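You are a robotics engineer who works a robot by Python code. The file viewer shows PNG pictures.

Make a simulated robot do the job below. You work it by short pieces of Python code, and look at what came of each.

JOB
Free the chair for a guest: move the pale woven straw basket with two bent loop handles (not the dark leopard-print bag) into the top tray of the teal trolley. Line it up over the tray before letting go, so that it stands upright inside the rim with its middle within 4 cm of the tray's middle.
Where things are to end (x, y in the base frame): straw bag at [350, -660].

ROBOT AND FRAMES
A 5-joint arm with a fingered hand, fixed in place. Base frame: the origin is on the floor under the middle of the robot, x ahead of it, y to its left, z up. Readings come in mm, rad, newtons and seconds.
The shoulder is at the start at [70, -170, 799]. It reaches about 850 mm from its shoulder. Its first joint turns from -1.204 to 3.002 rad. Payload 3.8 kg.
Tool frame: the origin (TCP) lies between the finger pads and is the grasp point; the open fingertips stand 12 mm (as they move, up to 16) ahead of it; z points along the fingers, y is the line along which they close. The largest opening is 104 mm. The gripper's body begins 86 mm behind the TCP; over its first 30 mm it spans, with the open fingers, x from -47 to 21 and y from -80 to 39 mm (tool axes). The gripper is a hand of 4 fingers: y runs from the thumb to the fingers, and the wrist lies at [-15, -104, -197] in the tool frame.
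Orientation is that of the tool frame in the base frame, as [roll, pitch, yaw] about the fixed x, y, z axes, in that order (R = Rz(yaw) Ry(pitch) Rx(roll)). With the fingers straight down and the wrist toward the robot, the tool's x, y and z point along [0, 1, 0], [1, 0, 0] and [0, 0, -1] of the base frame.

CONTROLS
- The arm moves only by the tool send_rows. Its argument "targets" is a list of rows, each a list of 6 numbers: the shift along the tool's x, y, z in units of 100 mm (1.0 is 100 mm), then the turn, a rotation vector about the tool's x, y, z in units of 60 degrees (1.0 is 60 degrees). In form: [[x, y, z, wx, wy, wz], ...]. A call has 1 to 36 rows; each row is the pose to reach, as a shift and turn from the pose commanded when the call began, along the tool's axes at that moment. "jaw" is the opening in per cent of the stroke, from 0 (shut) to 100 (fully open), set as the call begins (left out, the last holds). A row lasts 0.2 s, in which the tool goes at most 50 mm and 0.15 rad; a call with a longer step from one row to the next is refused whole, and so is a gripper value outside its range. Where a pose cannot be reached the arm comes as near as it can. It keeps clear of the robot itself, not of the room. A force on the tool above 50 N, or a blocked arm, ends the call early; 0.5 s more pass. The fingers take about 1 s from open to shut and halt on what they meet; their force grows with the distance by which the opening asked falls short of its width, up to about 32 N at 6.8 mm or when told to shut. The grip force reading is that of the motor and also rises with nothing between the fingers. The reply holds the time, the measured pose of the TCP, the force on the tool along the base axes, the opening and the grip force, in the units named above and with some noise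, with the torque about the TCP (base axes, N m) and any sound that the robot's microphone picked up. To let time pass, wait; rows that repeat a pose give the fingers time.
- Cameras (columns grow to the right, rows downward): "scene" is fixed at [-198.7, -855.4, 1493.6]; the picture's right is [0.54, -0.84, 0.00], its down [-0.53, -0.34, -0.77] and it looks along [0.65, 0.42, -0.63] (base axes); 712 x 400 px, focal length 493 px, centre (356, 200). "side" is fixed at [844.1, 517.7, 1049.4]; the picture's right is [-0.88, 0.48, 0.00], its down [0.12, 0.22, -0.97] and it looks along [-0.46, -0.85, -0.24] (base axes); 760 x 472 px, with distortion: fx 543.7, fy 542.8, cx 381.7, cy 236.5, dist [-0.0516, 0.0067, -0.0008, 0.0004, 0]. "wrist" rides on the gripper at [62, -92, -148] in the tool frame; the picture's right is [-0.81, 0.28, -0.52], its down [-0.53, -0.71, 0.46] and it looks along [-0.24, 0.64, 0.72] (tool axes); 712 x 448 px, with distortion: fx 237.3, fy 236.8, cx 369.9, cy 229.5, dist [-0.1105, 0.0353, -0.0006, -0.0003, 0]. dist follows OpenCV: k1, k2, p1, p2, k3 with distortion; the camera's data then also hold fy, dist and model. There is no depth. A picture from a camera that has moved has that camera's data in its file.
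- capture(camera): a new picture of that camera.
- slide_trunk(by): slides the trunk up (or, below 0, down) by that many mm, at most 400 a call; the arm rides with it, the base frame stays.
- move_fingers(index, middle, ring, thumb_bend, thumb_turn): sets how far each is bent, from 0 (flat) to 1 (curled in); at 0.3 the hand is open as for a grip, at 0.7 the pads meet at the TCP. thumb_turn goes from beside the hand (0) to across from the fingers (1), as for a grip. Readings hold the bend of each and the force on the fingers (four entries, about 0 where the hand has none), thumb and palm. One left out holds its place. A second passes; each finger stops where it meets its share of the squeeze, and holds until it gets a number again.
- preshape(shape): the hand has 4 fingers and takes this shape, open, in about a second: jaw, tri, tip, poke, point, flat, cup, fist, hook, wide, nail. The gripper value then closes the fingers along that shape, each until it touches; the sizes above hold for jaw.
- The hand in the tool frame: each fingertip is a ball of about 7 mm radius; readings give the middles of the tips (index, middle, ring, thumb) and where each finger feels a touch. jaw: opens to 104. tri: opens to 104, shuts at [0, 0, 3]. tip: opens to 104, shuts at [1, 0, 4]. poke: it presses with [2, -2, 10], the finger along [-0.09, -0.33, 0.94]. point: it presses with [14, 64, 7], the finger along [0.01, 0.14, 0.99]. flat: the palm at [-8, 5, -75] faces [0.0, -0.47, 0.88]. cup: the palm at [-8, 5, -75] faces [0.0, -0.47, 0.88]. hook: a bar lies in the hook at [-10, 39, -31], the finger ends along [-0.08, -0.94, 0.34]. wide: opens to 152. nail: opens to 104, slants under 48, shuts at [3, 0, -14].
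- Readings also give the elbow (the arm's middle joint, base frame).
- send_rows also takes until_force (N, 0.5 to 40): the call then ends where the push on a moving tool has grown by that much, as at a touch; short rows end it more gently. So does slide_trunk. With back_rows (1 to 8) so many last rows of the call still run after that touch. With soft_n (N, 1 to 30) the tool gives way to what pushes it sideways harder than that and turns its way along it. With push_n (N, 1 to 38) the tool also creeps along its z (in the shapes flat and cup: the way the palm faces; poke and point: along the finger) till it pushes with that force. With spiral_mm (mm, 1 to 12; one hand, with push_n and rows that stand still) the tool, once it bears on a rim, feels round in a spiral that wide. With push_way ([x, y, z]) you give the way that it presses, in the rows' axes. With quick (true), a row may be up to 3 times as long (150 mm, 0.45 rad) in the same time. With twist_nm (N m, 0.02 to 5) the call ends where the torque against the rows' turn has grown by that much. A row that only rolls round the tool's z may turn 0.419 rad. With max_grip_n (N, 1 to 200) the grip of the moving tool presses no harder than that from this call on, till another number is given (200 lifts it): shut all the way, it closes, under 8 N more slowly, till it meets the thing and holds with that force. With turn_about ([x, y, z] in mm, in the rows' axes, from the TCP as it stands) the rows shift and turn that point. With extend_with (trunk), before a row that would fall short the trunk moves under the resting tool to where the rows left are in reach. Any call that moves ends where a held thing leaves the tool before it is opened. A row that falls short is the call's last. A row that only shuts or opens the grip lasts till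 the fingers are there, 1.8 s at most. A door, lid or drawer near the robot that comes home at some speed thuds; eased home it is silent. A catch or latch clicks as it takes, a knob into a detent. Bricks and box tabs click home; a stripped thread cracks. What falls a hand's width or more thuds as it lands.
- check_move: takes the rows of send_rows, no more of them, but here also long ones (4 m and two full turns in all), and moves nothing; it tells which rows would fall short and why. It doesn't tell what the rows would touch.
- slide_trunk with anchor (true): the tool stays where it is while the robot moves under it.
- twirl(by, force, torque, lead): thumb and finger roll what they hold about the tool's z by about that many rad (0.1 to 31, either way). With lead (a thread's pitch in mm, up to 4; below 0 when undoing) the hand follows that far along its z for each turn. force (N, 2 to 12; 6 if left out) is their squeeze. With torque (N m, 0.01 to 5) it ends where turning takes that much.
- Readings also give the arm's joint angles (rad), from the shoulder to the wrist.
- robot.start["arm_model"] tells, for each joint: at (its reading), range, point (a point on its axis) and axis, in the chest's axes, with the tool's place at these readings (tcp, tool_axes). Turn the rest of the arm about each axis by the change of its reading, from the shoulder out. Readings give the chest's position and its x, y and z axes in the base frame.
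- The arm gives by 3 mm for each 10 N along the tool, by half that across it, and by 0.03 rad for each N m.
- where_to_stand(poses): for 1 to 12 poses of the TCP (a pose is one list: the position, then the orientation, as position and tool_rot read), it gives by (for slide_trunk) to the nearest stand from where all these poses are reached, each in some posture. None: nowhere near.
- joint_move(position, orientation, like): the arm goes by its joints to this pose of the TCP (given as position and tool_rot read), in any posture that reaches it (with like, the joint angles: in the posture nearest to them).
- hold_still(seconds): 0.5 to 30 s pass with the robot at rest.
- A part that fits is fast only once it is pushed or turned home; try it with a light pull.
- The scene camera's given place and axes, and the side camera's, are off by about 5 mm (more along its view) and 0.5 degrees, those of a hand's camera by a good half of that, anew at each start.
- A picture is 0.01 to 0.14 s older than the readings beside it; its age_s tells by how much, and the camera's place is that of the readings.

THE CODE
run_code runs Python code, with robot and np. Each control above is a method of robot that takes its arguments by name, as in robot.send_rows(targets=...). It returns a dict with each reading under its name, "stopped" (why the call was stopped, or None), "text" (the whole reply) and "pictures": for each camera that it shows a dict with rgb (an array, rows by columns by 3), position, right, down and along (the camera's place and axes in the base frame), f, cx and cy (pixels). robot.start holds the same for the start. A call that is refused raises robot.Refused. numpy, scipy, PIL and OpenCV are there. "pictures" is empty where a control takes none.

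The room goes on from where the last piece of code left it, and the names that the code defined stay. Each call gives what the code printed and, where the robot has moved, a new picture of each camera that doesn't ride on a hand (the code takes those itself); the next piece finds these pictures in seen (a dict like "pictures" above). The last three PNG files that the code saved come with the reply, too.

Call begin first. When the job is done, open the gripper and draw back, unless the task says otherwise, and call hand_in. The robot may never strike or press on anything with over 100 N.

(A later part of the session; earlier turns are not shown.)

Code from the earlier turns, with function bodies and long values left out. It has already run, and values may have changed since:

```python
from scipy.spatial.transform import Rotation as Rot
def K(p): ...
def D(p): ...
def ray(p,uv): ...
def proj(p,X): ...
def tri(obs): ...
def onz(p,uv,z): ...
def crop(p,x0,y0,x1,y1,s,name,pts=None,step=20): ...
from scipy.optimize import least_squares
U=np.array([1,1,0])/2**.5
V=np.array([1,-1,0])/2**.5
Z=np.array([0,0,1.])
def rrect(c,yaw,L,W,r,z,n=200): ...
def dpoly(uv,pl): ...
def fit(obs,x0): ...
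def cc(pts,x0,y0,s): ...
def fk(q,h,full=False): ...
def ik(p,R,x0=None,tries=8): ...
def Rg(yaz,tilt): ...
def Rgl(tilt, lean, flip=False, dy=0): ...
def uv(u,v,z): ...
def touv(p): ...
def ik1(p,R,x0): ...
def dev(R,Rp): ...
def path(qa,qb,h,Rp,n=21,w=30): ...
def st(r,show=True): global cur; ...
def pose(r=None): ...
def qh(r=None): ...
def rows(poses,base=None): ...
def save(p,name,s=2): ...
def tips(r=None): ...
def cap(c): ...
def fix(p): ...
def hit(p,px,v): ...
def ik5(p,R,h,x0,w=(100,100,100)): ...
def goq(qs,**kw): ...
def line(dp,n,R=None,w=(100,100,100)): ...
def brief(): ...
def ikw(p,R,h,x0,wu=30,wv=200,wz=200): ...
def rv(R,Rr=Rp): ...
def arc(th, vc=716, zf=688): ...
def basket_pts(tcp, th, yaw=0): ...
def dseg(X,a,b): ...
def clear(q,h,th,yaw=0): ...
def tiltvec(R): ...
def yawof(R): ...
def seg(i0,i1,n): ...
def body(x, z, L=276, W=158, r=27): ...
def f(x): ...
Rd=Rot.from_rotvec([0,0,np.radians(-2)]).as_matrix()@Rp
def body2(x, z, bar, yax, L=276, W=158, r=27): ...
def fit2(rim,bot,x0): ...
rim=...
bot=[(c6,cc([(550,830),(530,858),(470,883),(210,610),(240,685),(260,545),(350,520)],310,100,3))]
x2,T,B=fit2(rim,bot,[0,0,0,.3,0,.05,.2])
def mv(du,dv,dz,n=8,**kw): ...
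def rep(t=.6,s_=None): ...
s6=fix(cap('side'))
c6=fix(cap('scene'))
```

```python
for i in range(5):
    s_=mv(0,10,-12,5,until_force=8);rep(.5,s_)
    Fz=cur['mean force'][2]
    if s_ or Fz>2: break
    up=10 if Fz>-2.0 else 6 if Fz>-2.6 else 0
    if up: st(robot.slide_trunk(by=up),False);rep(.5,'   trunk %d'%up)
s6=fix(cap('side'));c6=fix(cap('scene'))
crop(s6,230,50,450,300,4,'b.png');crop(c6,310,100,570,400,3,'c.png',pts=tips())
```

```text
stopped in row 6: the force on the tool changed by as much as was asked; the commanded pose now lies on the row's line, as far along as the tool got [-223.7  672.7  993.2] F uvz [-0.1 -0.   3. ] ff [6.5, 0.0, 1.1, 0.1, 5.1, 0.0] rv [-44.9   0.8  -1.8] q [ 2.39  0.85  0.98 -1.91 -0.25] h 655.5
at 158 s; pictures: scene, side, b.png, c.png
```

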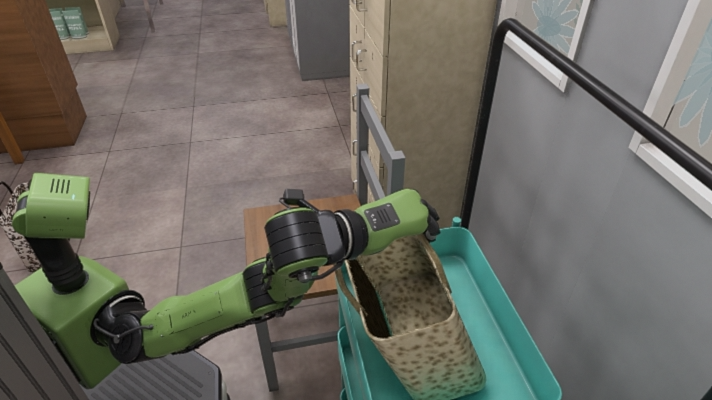

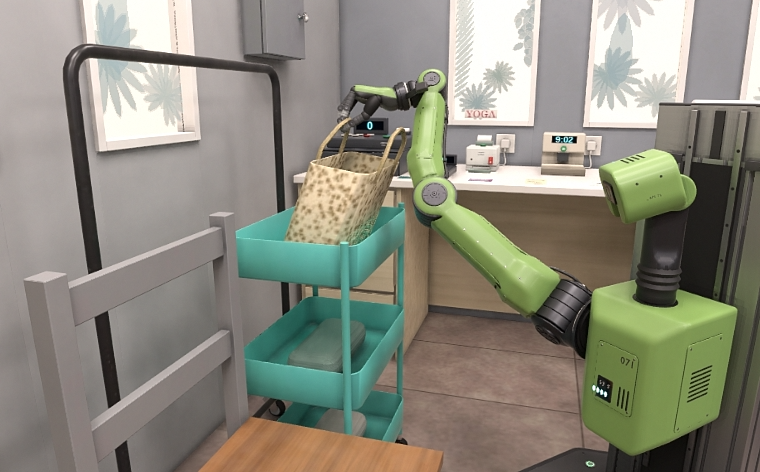

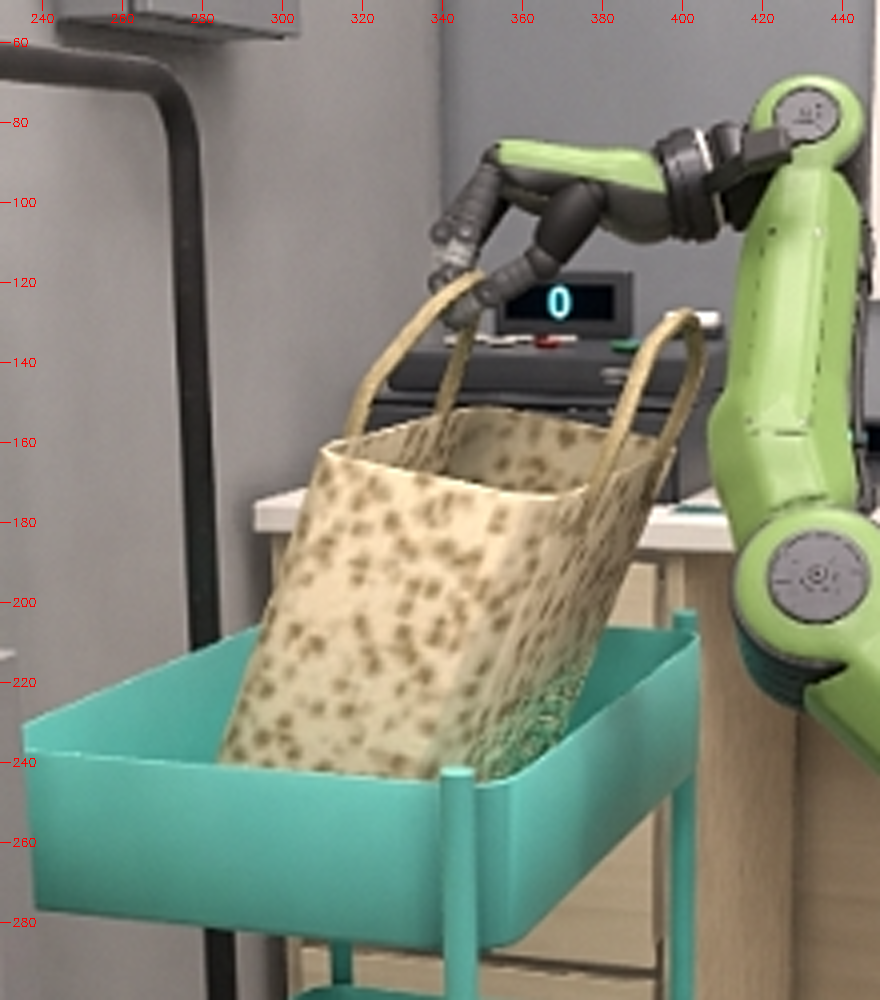

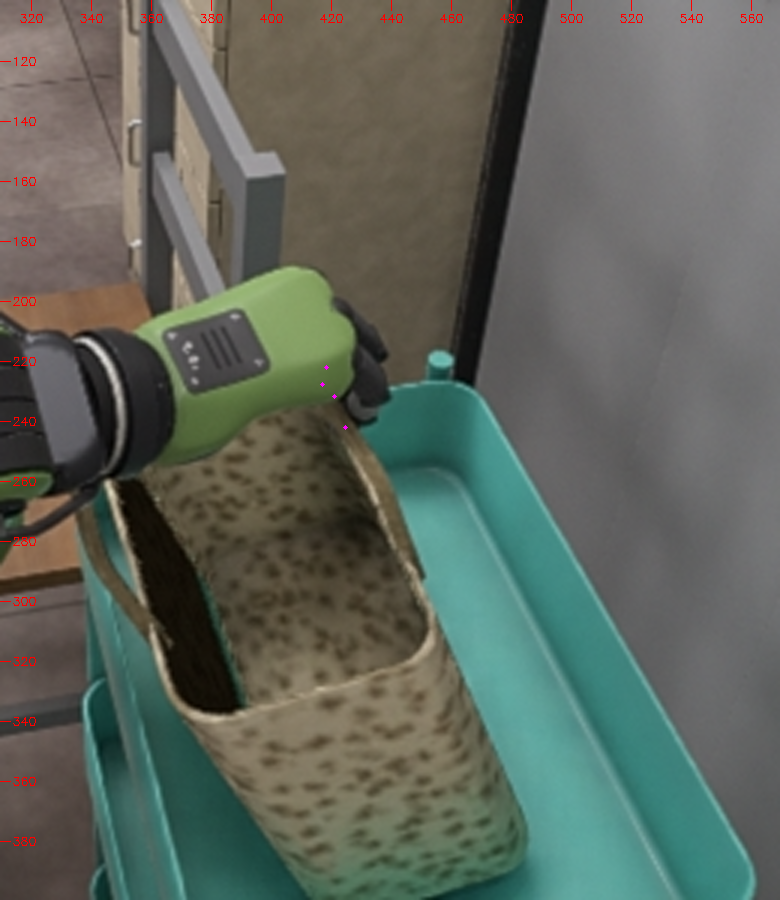

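```python
st(robot.slide_trunk(by=6),False);rep(.6,'up')
for i in range(5):
    Fz=cur['mean force'][2]
    dz=float(np.clip((Fz+1.2)*1.5-2,-7,5))
    s_=mv(0,11,dz,5,until_force=8);rep(.6,s_)
    if s_: break
s6=fix(cap('side'));c6=fix(cap('scene'))
crop(s6,230,50,450,300,4,'b.png');crop(c6,310,100,570,400,3,'c.png',pts=tips())
```

```text
up [-224.4  673.5  997.8] F uvz [-0.1  0.2  0.8] ff [5.2, 0.1, 0.5, 0.0, 5.2, 0.0] rv [-44.9   1.1  -1.7] q [ 2.39  0.85  0.98 -1.91 -0.25] h 659.5
None [-223.8  684.7  999.5] F uvz [-0.3  0.2  0.2] ff [5.6, 0.1, 0.6, 0.1, 5.6, 0.0] rv [-45.    0.6  -2. ] q [ 2.39  0.85  0.95 -1.87 -0.26] h 662.1
None [-224.6  695.9  999.2] F uvz [ 0.3  0.2 -1.4] ff [5.0, 0.0, 0.4, 0.1, 5.9, 0.0] rv [-45.5   1.   -2. ] q [ 2.4   0.85  0.9  -1.82 -0.26] h 662.1
None [-224.8  706.2  997.3] F uvz [ 0.3  0.2 -1.7] ff [4.9, 0.0, 0.5, 0.0, 6.0, 0.0] rv [-45.6   0.7  -2. ] q [ 2.4   0.86  0.85 -1.77 -0.27] h 662.1
None [-223.9  718.8  994.3] F uvz [-0.1 -0.  -2.8] ff [6.5, 0.1, 0.0, 0.1, 8.9, 0.0] rv [-45.6   0.9  -1.5] q [ 2.41  0.86  0.8  -1.73 -0.28] h 662.1
None [-224.7  728.9  989.9] F uvz [ 0.5 -0.  -2.4] ff [5.7, 0.0, 0.0, 0.1, 8.3, 0.0] rv [-45.5   0.8  -2.1] q [ 2.41  0.87  0.77 -1.69 -0.28] h 662.1
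at 169 s; pictures: scene, side, b.png, c.png
```

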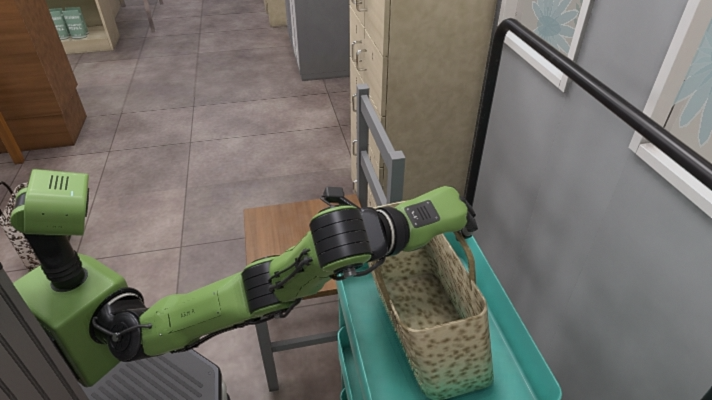

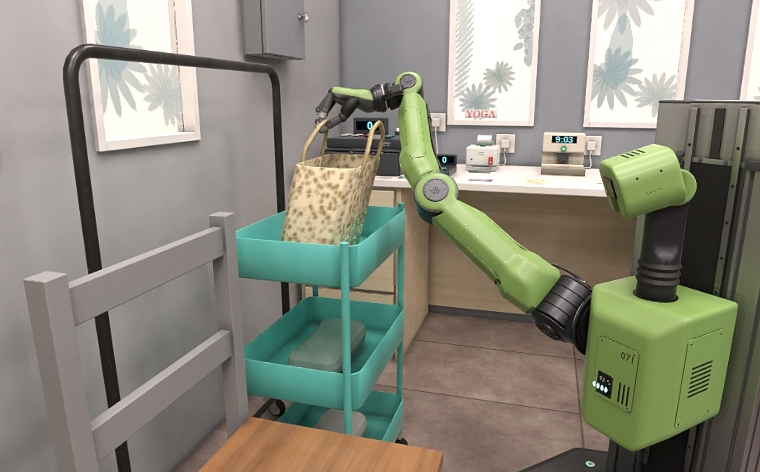

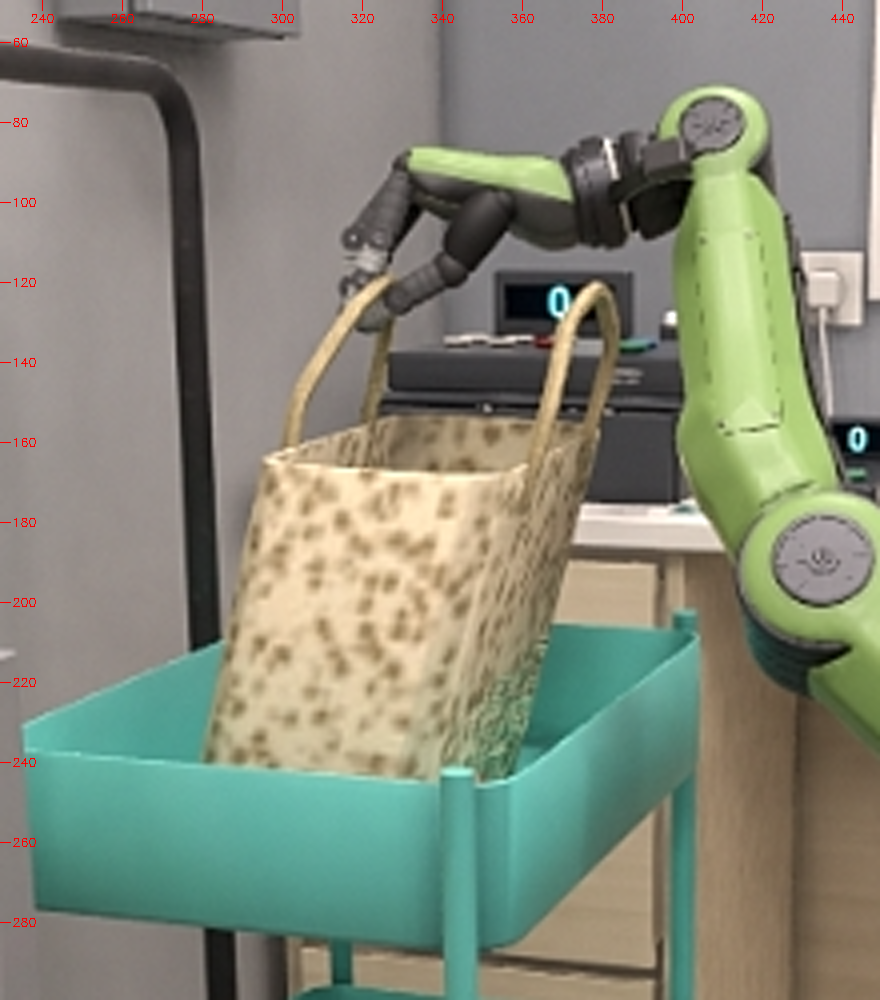

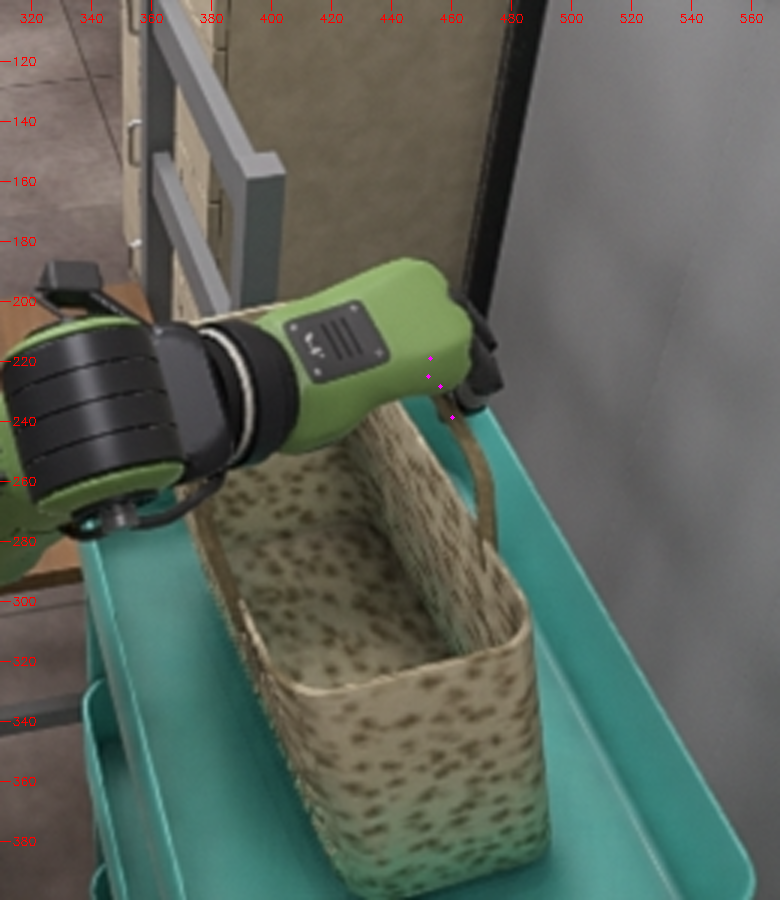

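```python
rep(.6,mv(0,7,-4,4,until_force=8))
for g in [10,6]:
    st(robot.send_rows(targets=[[0]*6]*4,jaw=0,max_grip_n=g),False);rep(1,'grip %d %s %.1f'%(g,cur['stopped'],cur['grip_force']))
    if cur['mean force'][2]>4: break
s6=fix(cap('side'));c6=fix(cap('scene'))
crop(s6,230,50,450,300,4,'b.png');crop(c6,310,100,570,400,3,'c.png',pts=tips())
```

```text
None [-223.8  736.7  987.2] F uvz [-0.   0.1 -2.2] ff [5.9, 0.0, 0.4, 0.1, 7.1, 0.1] rv [-45.5   0.8  -2.1] q [ 2.41  0.87  0.74 -1.66 -0.28] h 662.1
grip 10 None 10.2 [-224.4  736.7  987.1] F uvz [-0.  -0.  -1.8] ff [3.0, 0.0, 1.2, 0.0, 3.9, 0.0] rv [-45.3   0.7  -2.1] q [ 2.41  0.87  0.74 -1.66 -0.28] h 662.1
grip 6 None 6.2 [-225.3  735.5  985.6] F uvz [-0.1  0.7 -0.4] ff [3.9, 0.1, 0.0, 0.0, 4.0, 0.0] rv [-45.4   0.7  -2.1] q [ 2.41  0.87  0.74 -1.67 -0.28] h 662.1
at 176 s; pictures: scene, side, b.png, c.png
```

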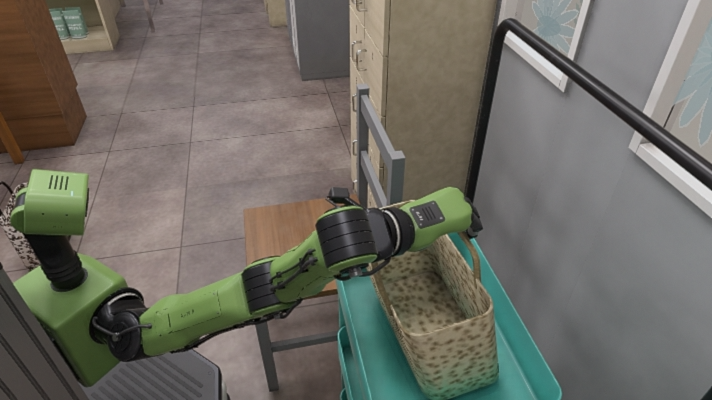

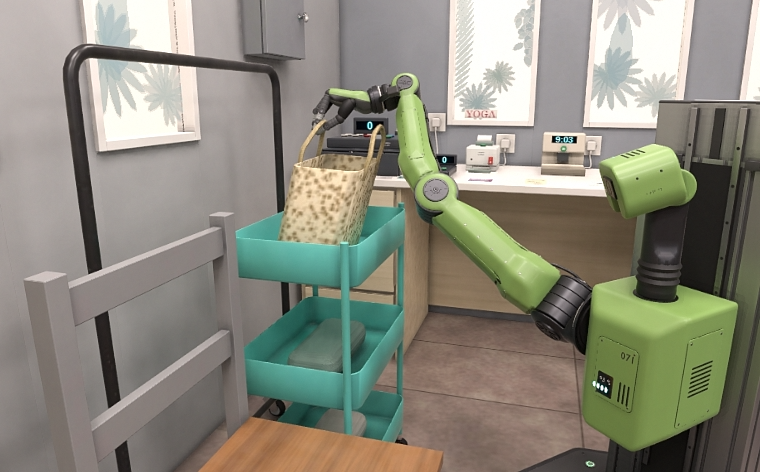

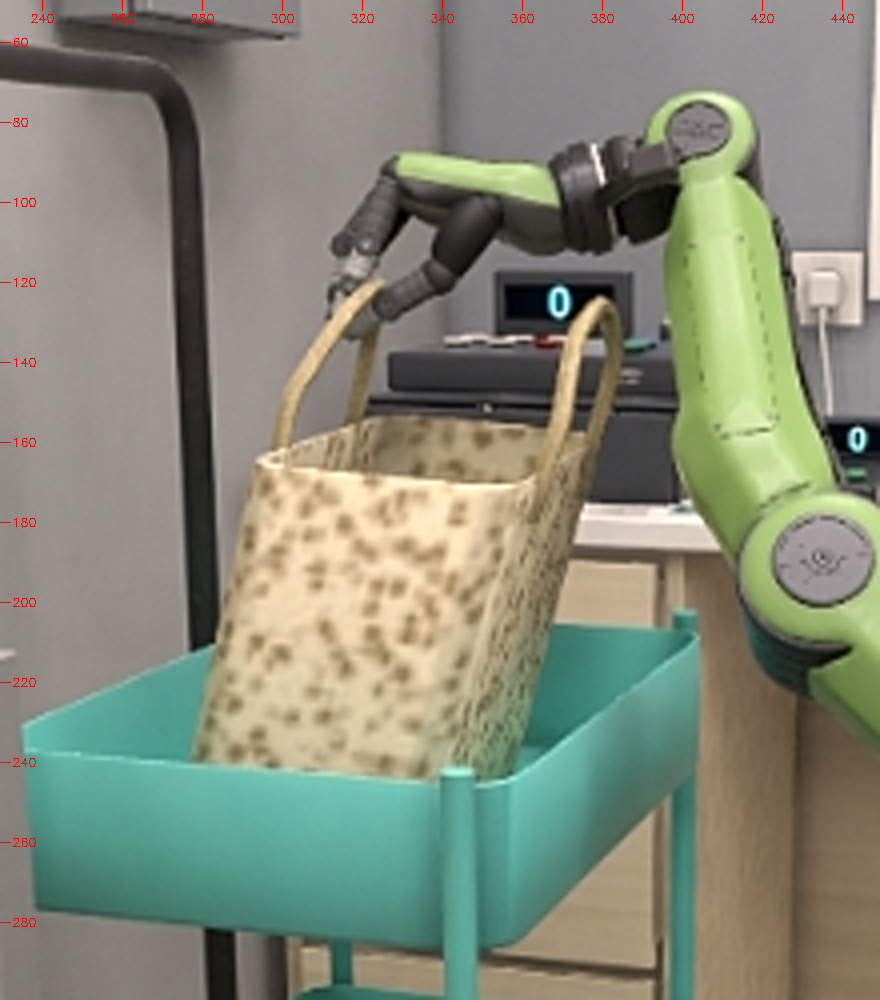

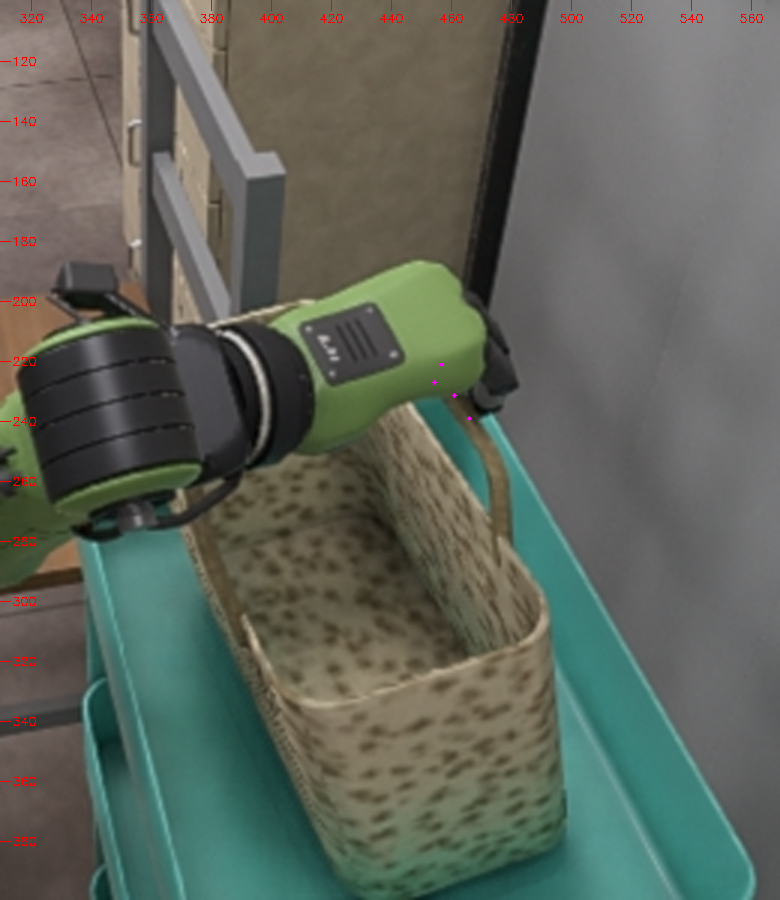

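```python
print([touv(onz(c6,a,690)) for a in cc([(340,872),(380,897),(470,876),(545,852),(566,825)],310,100,3)])
print('rim',[tri([(c6,cc([a],310,100,3)[0]),(s6,cc([b],230,50,4)[0])]) for a,b in [((245,618),(585,445)),((500,548),(352,422))]])
st(robot.send_rows(targets=[[0]*6]*4,jaw=0,max_grip_n=3),False);rep(1.5,'grip 3 %s %.1f'%(cur['stopped'],cur['grip_force']))
for i in range(3):
    Fz=cur['mean force'][2]
    dz=float(np.clip((Fz+1.2)*2.5,-3,8))
    s_=mv(0,7,dz,4,until_force=8);rep(.8,s_)
    if s_: break
s6=fix(cap('side'));c6=fix(cap('scene'))
crop(s6,230,50,450,300,4,'b.png');crop(c6,310,100,570,400,3,'c.png',pts=tips())
```

```text
[array([-320.4,  674.5,  690. ]), array([-340.1,  692.1,  690. ]), array([-338.9,  747.8,  690. ]), array([-333.9,  796.9,  690. ]), array([-320.2,  816.6,  690. ])]
rim [(array([ 223.9, -643.3,  908.5]), [0.5, 0.5]), (array([ 333.2, -735.2,  917.2]), [3.9, 3.9])]
grip 3 None 2.9 [-225.4  735.6  985.6] F uvz [ 0.4  0.2 -0.7] ff [4.1, 0.1, 0.1, 0.0, 4.2, 0.0] rv [-45.4   0.7  -2.1] q [ 2.41  0.87  0.74 -1.67 -0.28] h 662.1
None [-225.5  742.4  987.8] F uvz [ 0.5 -0.1 -1.7] ff [3.5, 0.1, 0.1, 0.0, 4.2, 0.1] rv [-46.1   0.9  -1.6] q [ 2.43  0.87  0.7  -1.63 -0.3 ] h 662.1
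None [-224.6  749.8  986.5] F uvz [-0.  -0.2 -1.6] ff [3.2, 0.1, 0.1, 0.0, 3.9, 0.0] rv [-46.4   0.8  -2. ] q [ 2.43  0.87  0.68 -1.6  -0.29] h 662.1
None [-223.8  757.7  985. ] F uvz [ 0.3 -0.1 -1.8] ff [3.0, 0.0, 0.0, 0.1, 3.8, 0.0] rv [-46.9   0.7  -1.7] q [ 2.44  0.87  0.64 -1.57 -0.3 ] h 662.1
at 184 s; pictures: scene, side, b.png, c.png
```

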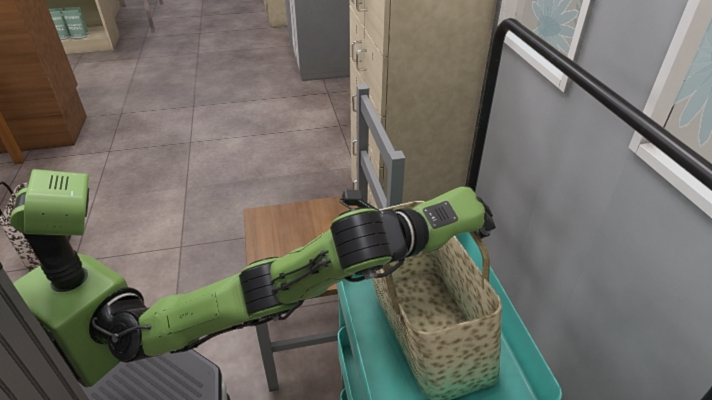

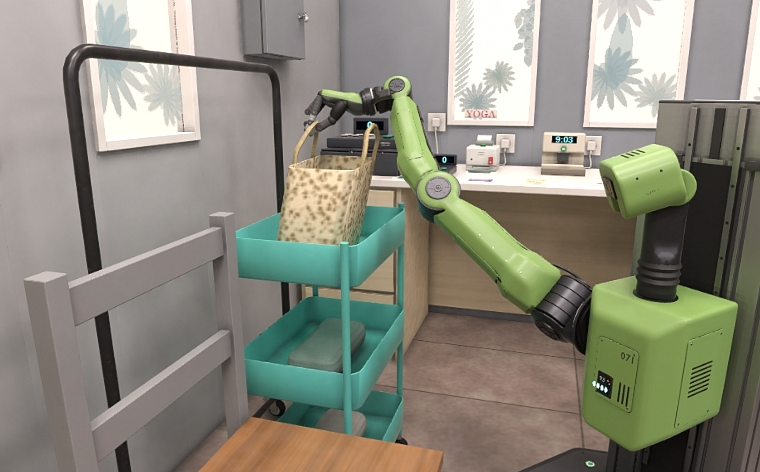

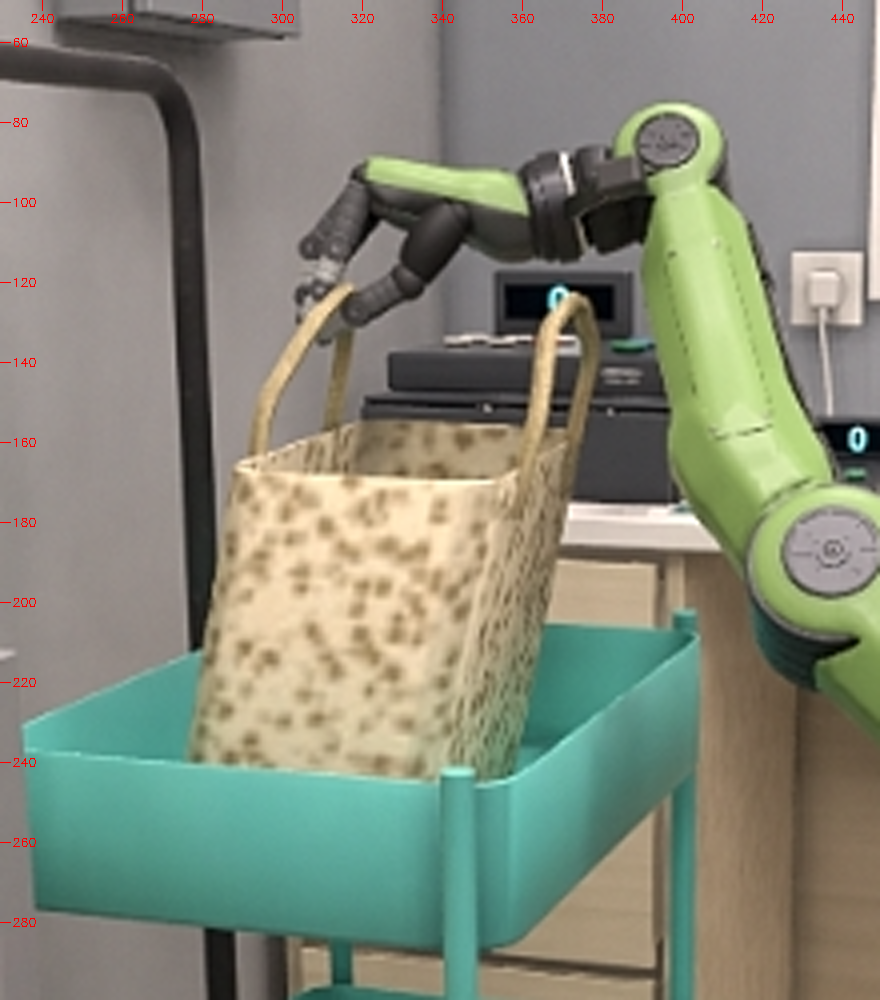

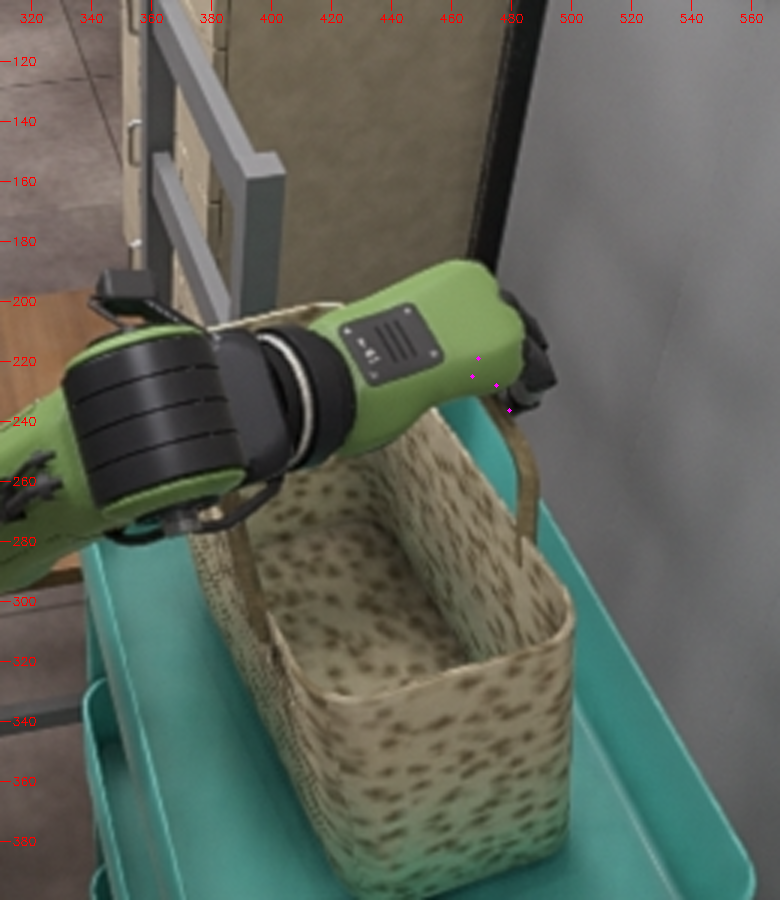

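```python
st(robot.send_rows(targets=[[0]*6]*2,jaw=0,max_grip_n=5),False)
try:
    r=robot.slide_trunk(by=15,anchor=True);st(r,False);rep(.8,r['stopped'])
except robot.Refused as e: print('refused',e)
```

```text
None [-224.6  757.4  985.4] F uvz [ 0.5  0.1 -1.7] ff [3.3, 0.1, 0.0, 0.0, 4.1, 0.0] rv [-46.9   0.8  -1.8] q [ 2.44  0.87  0.63 -1.56 -0.31] h 662.1
at 186 s; pictures: scene, side
```

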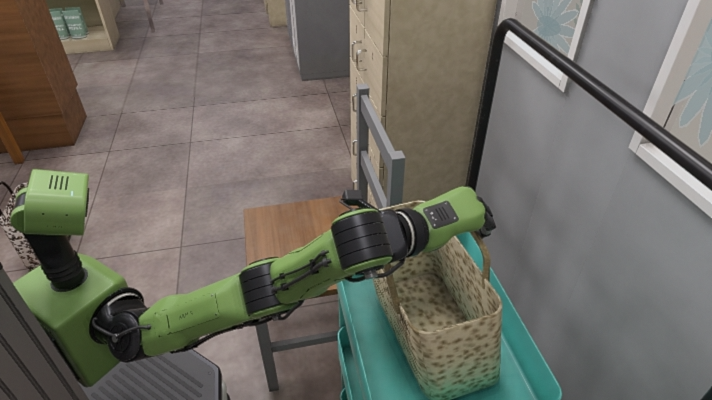

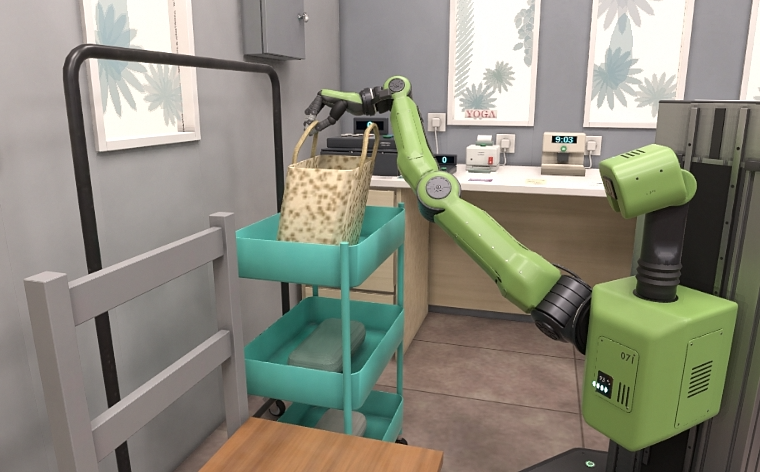

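```python
print(r['text'][:300])
st(robot.send_rows(targets=[[0]*6]*2,jaw=0,max_grip_n=4),False)
tgt=touv(cur['position']).copy()
def mvto(t,n=2,**kw):
    d=t-touv(cur['position']);return mv(*d,n,**kw)
for i in range(10):
    s_=mvto(tgt+[0,0,-5],2)
    f1=cur['wrist_force'][2]
    st(robot.slide_trunk(by=7),False)
    rep(.5,(s_,f1))
    Fz=cur['mean force'][2]
    tgt[2]+=np.clip((Fz+1.5)*1.5,-2,3)
    if s_ or abs(Fz)>5: break
s6=fix(cap('side'));c6=fix(cap('scene'))
crop(s6,230,50,450,300,4,'b.png');crop(c6,310,100,570,400,3,'c.png',pts=tips())
```

```text
time_s: 185.4
position: [376.9, -694.3, 985.3]
tool_rot: [2.455, -0.328, 1.003]
wrist_force: [-0.3, -0.1, -1.8]
wrist_torque: [-0.05, -0.04, -0.02]
width: 0.0
grip_force: 4.8
shape: jaw
bend: [0.71, 0.72, 0.72, 0.7, 1.0]
finger forces: [3.2, 0.0, 0.0, 0.1, 4.1, 0.0]
fingertips: [[5.2, 1.0, 3.3], [-1
(None, -0.4) [-224.8  758.1  986.6] F uvz [ 0.2  0.2 -2.4] ff [3.5, 0.0, 0.0, 0.0, 4.7, 0.0] rv [-46.2   0.7  -1.7] q [ 2.43  0.88  0.64 -1.57 -0.3 ] h 670.0
(None, -0.3) [-224.3  755.8  987. ] F uvz [-0.2  0.2 -1.6] ff [3.4, 0.1, 0.1, 0.1, 4.4, 0.0] rv [-44.2   1.   -2.1] q [ 2.41  0.88  0.65 -1.6  -0.29] h 678.1
(None, -0.9) [-223.4  757.6  983.9] F uvz [ 0.1  0.2 -2. ] ff [1.9, 0.0, 0.1, 0.1, 3.1, 0.0] rv [-43.3   0.7  -1.9] q [ 2.4   0.89  0.65 -1.61 -0.28] h 682.7
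(None, 2.7) [-225.3  757.7  985.6] F uvz [-0.2  0.5 -0.5] ff [2.8, 0.1, 0.1, 0.0, 2.5, 0.0] rv [-42.1   0.7  -2. ] q [ 2.4   0.9   0.65 -1.62 -0.28] h 689.1
(None, 1.5) [-223.7  757.   986.9] F uvz [-0.2  1.2  1.1] ff [2.1, 0.0, 0.0, 0.0, 0.0, 0.0] rv [-41.2   0.8  -1.8] q [ 2.38  0.9   0.66 -1.64 -0.28] h 695.8
(None, 3.8) [-224.9  757.6  989.6] F uvz [0.3 1.3 0.9] ff [1.9, 0.0, 0.0, 0.0, 0.1, 0.0] rv [-40.4   0.5  -1.9] q [ 2.37  0.9   0.67 -1.65 -0.27] h 703.2
(None, 3.0) [-223.5  759.1  991.5] F uvz [0.5 1.  0.1] ff [1.2, 0.0, 0.0, 0.1, 0.0, 0.1] rv [-39.6   0.9  -1.9] q [ 2.37  0.91  0.67 -1.66 -0.26] h 710.2
(None, 2.7) [-224.8  758.1  996.2] F uvz [-0.1  1.   0.6] ff [1.4, 0.0, 0.1, 0.0, 0.0, 0.0] rv [-38.9   0.9  -2. ] q [ 2.36  0.91  0.67 -1.67 -0.26] h 718.0
(None, 1.3) [-222.8  756.3  998.7] F uvz [0.1 1.2 0.7] ff [1.5, 0.0, 0.0, 0.0, 0.0, 0.0] rv [-37.6   0.5  -1.9] q [ 2.35  0.92  0.68 -1.69 -0.26] h 725.8
(None, 1.7) [-225.   757.5  999.8] F uvz [-0.1  1.2  0.6] ff [1.2, 0.0, 0.0, 0.0, 0.0, 0.1] rv [-37.    0.7  -2. ] q [ 2.35  0.92  0.68 -1.69 -0.26] h 733.0
at 212 s; pictures: scene, side, b.png, c.png
```

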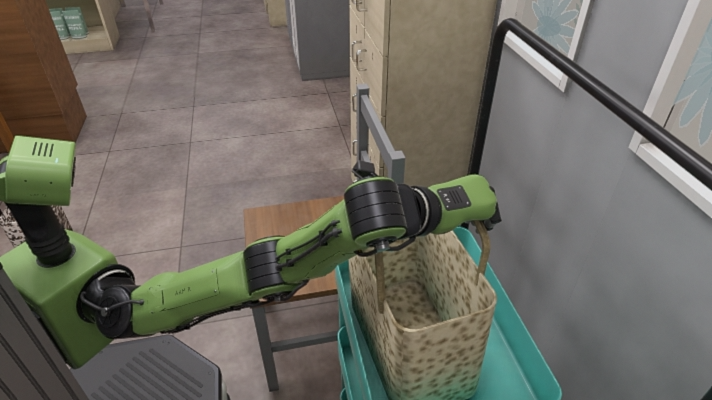

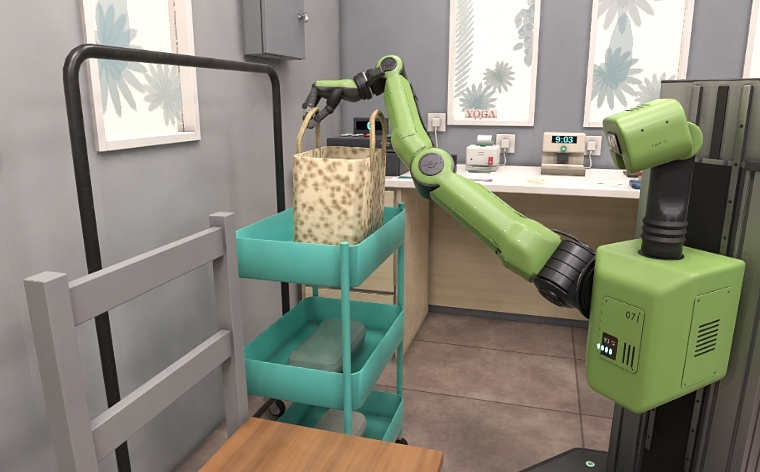

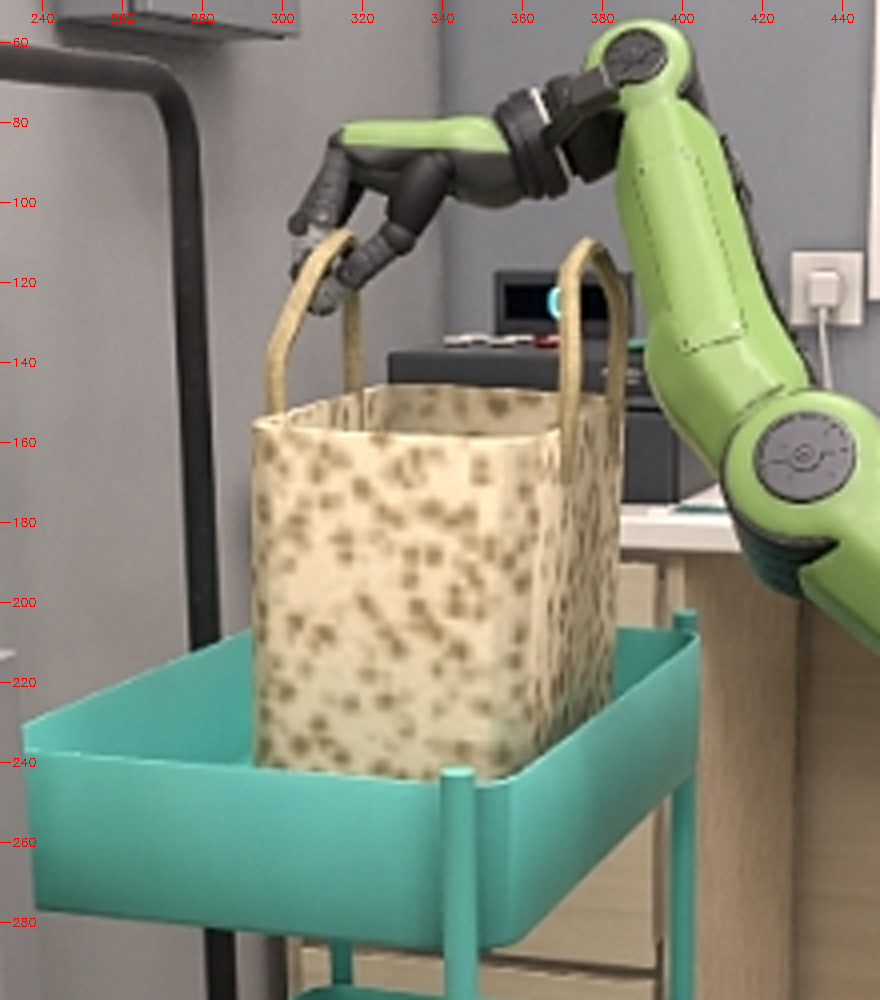

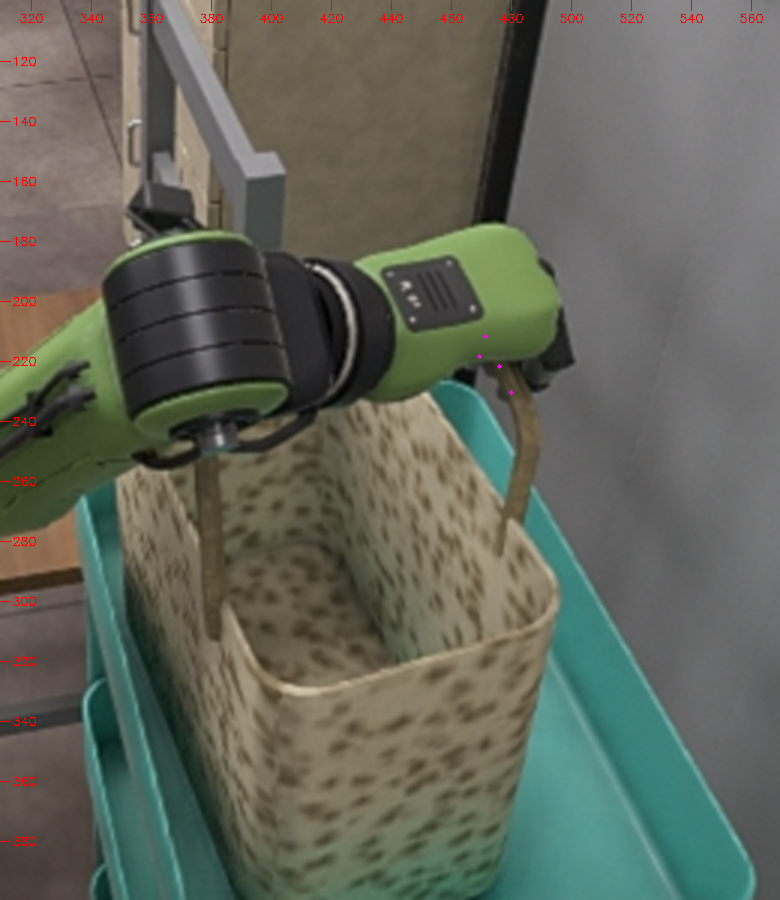

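```python
def fit3(rim,x0):
    def f(x): return np.concatenate([dpoly(np.array(a),proj(p,body(x,0))) for p,a in rim])
    s=least_squares(f,x0,x_scale=[1,1,1,.01,.01,.01]);x=s.x
    B=body(x,-254,L=272,W=152)
    print('rim centre',x[:3],'angles',np.degrees(x[3:6]),'res',np.abs(s.fun).mean(),'bottom centre',touv(B[:-1].mean(0)),'v range',(B@V).min().round(),(B@V).max().round())
    return x,B
rim=[(s6,cc([(254,425),(290,430),(390,434),(500,437),(550,431),(620,402),(560,393),(470,388),(390,385),(320,400)],230,50,4)),
     (c6,cc([(122,480),(180,550),(228,612),(258,675),(295,692),(400,667),(520,634),(556,598),(530,540),(470,455),(435,400)],310,100,3))]
rim[1]=(c6,rim[1][1][2:])
x3,B=fit3(rim,[-215,680,942,0,0,.05])
crop(c6,310,100,570,400,3,'c.png',pts=np.vstack([body(x3,0)[::6],B[::6]]))
w6=cap('wrist');crop(w6,0,200,560,448,2,'a.png',pts=body(x3,0)[::4])
print('target',touv([350,-660,0]))
```

```text
rim centre [-219.972  671.065  934.947] angles [1.861 0.115 4.858] res 0.2951348041514686 bottom centre [-218.8  679.2  681.1] v range 594.0 764.0
target [-219.2  714.2    0. ]
at 214 s; pictures: c.png, a.png
```

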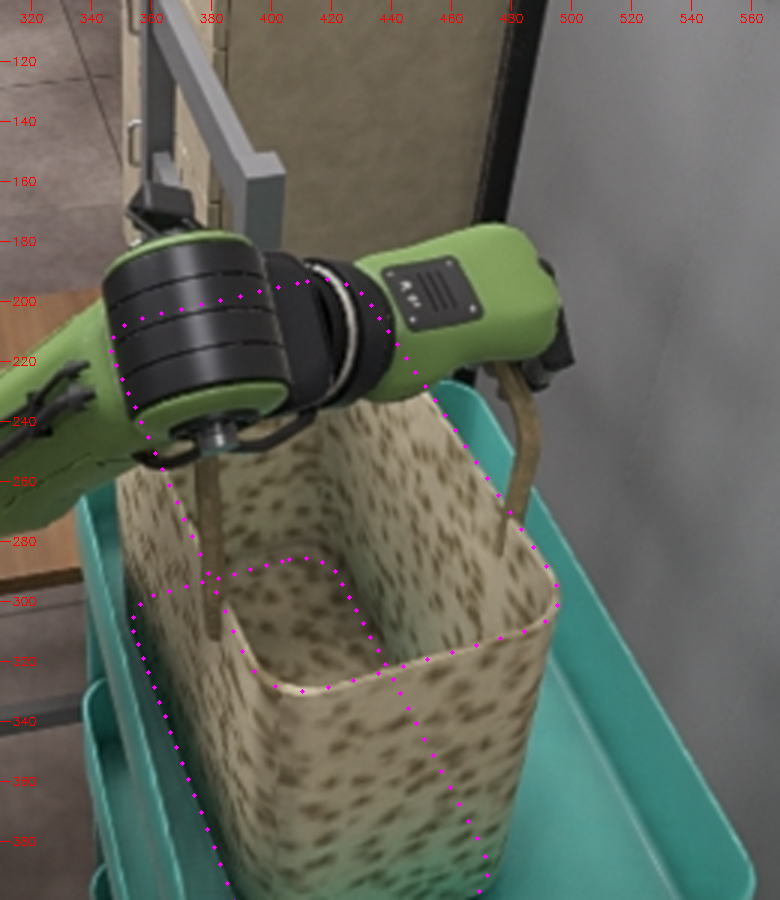

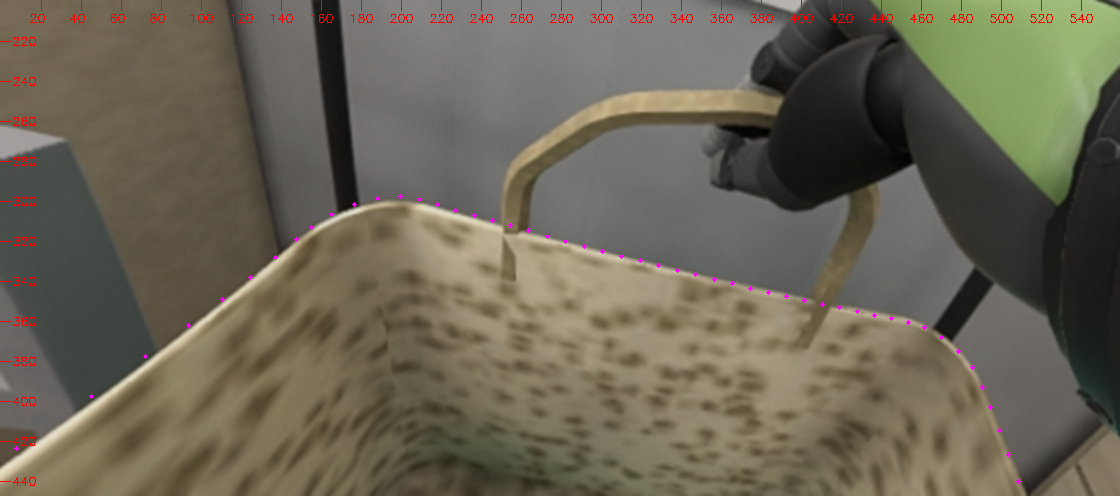

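```python
st(robot.send_rows(targets=[[0]*6]*2,jaw=0,max_grip_n=6),False)
for i in range(6):
    rep(.5,mv(0,2,0,2) if i<3 else None)
    st(robot.slide_trunk(by=6),False);rep(.6,'up')
    if cur['mean force'][2]<-1.8: break
s6=fix(cap('side'));c6=fix(cap('scene'))
crop(s6,230,50,450,300,4,'b.png');crop(c6,310,100,570,400,3,'c.png',pts=tips())
```

```text
None [-225.1  759.7 1000.2] F uvz [0.8 1.1 0.7] ff [1.3, 0.0, 0.1, 0.0, 0.0, 0.0] rv [-37.2   0.6  -2. ] q [ 2.35  0.92  0.67 -1.68 -0.26] h 733.0
up [-225.6  758.9 1007.3] F uvz [-0.3  1.1  0.6] ff [1.3, 0.1, 0.1, 0.1, 0.0, 0.0] rv [-37.1   0.8  -2. ] q [ 2.35  0.92  0.67 -1.68 -0.26] h 738.1
None [-225.8  762.4 1006. ] F uvz [-0.3  0.6 -0.3] ff [0.7, 0.1, 0.1, 0.0, 0.0, 0.0] rv [-37.7   0.6  -2. ] q [ 2.35  0.92  0.66 -1.66 -0.26] h 738.1
up [-227.5  761.8 1013.1] F uvz [-0.3 -0.  -2.4] ff [0.2, 0.0, 0.0, 0.0, 2.4, 0.0] rv [-37.9   0.7  -2. ] q [ 2.36  0.92  0.65 -1.66 -0.26] h 744.5
at 223 s; pictures: scene, side, b.png, c.png
```

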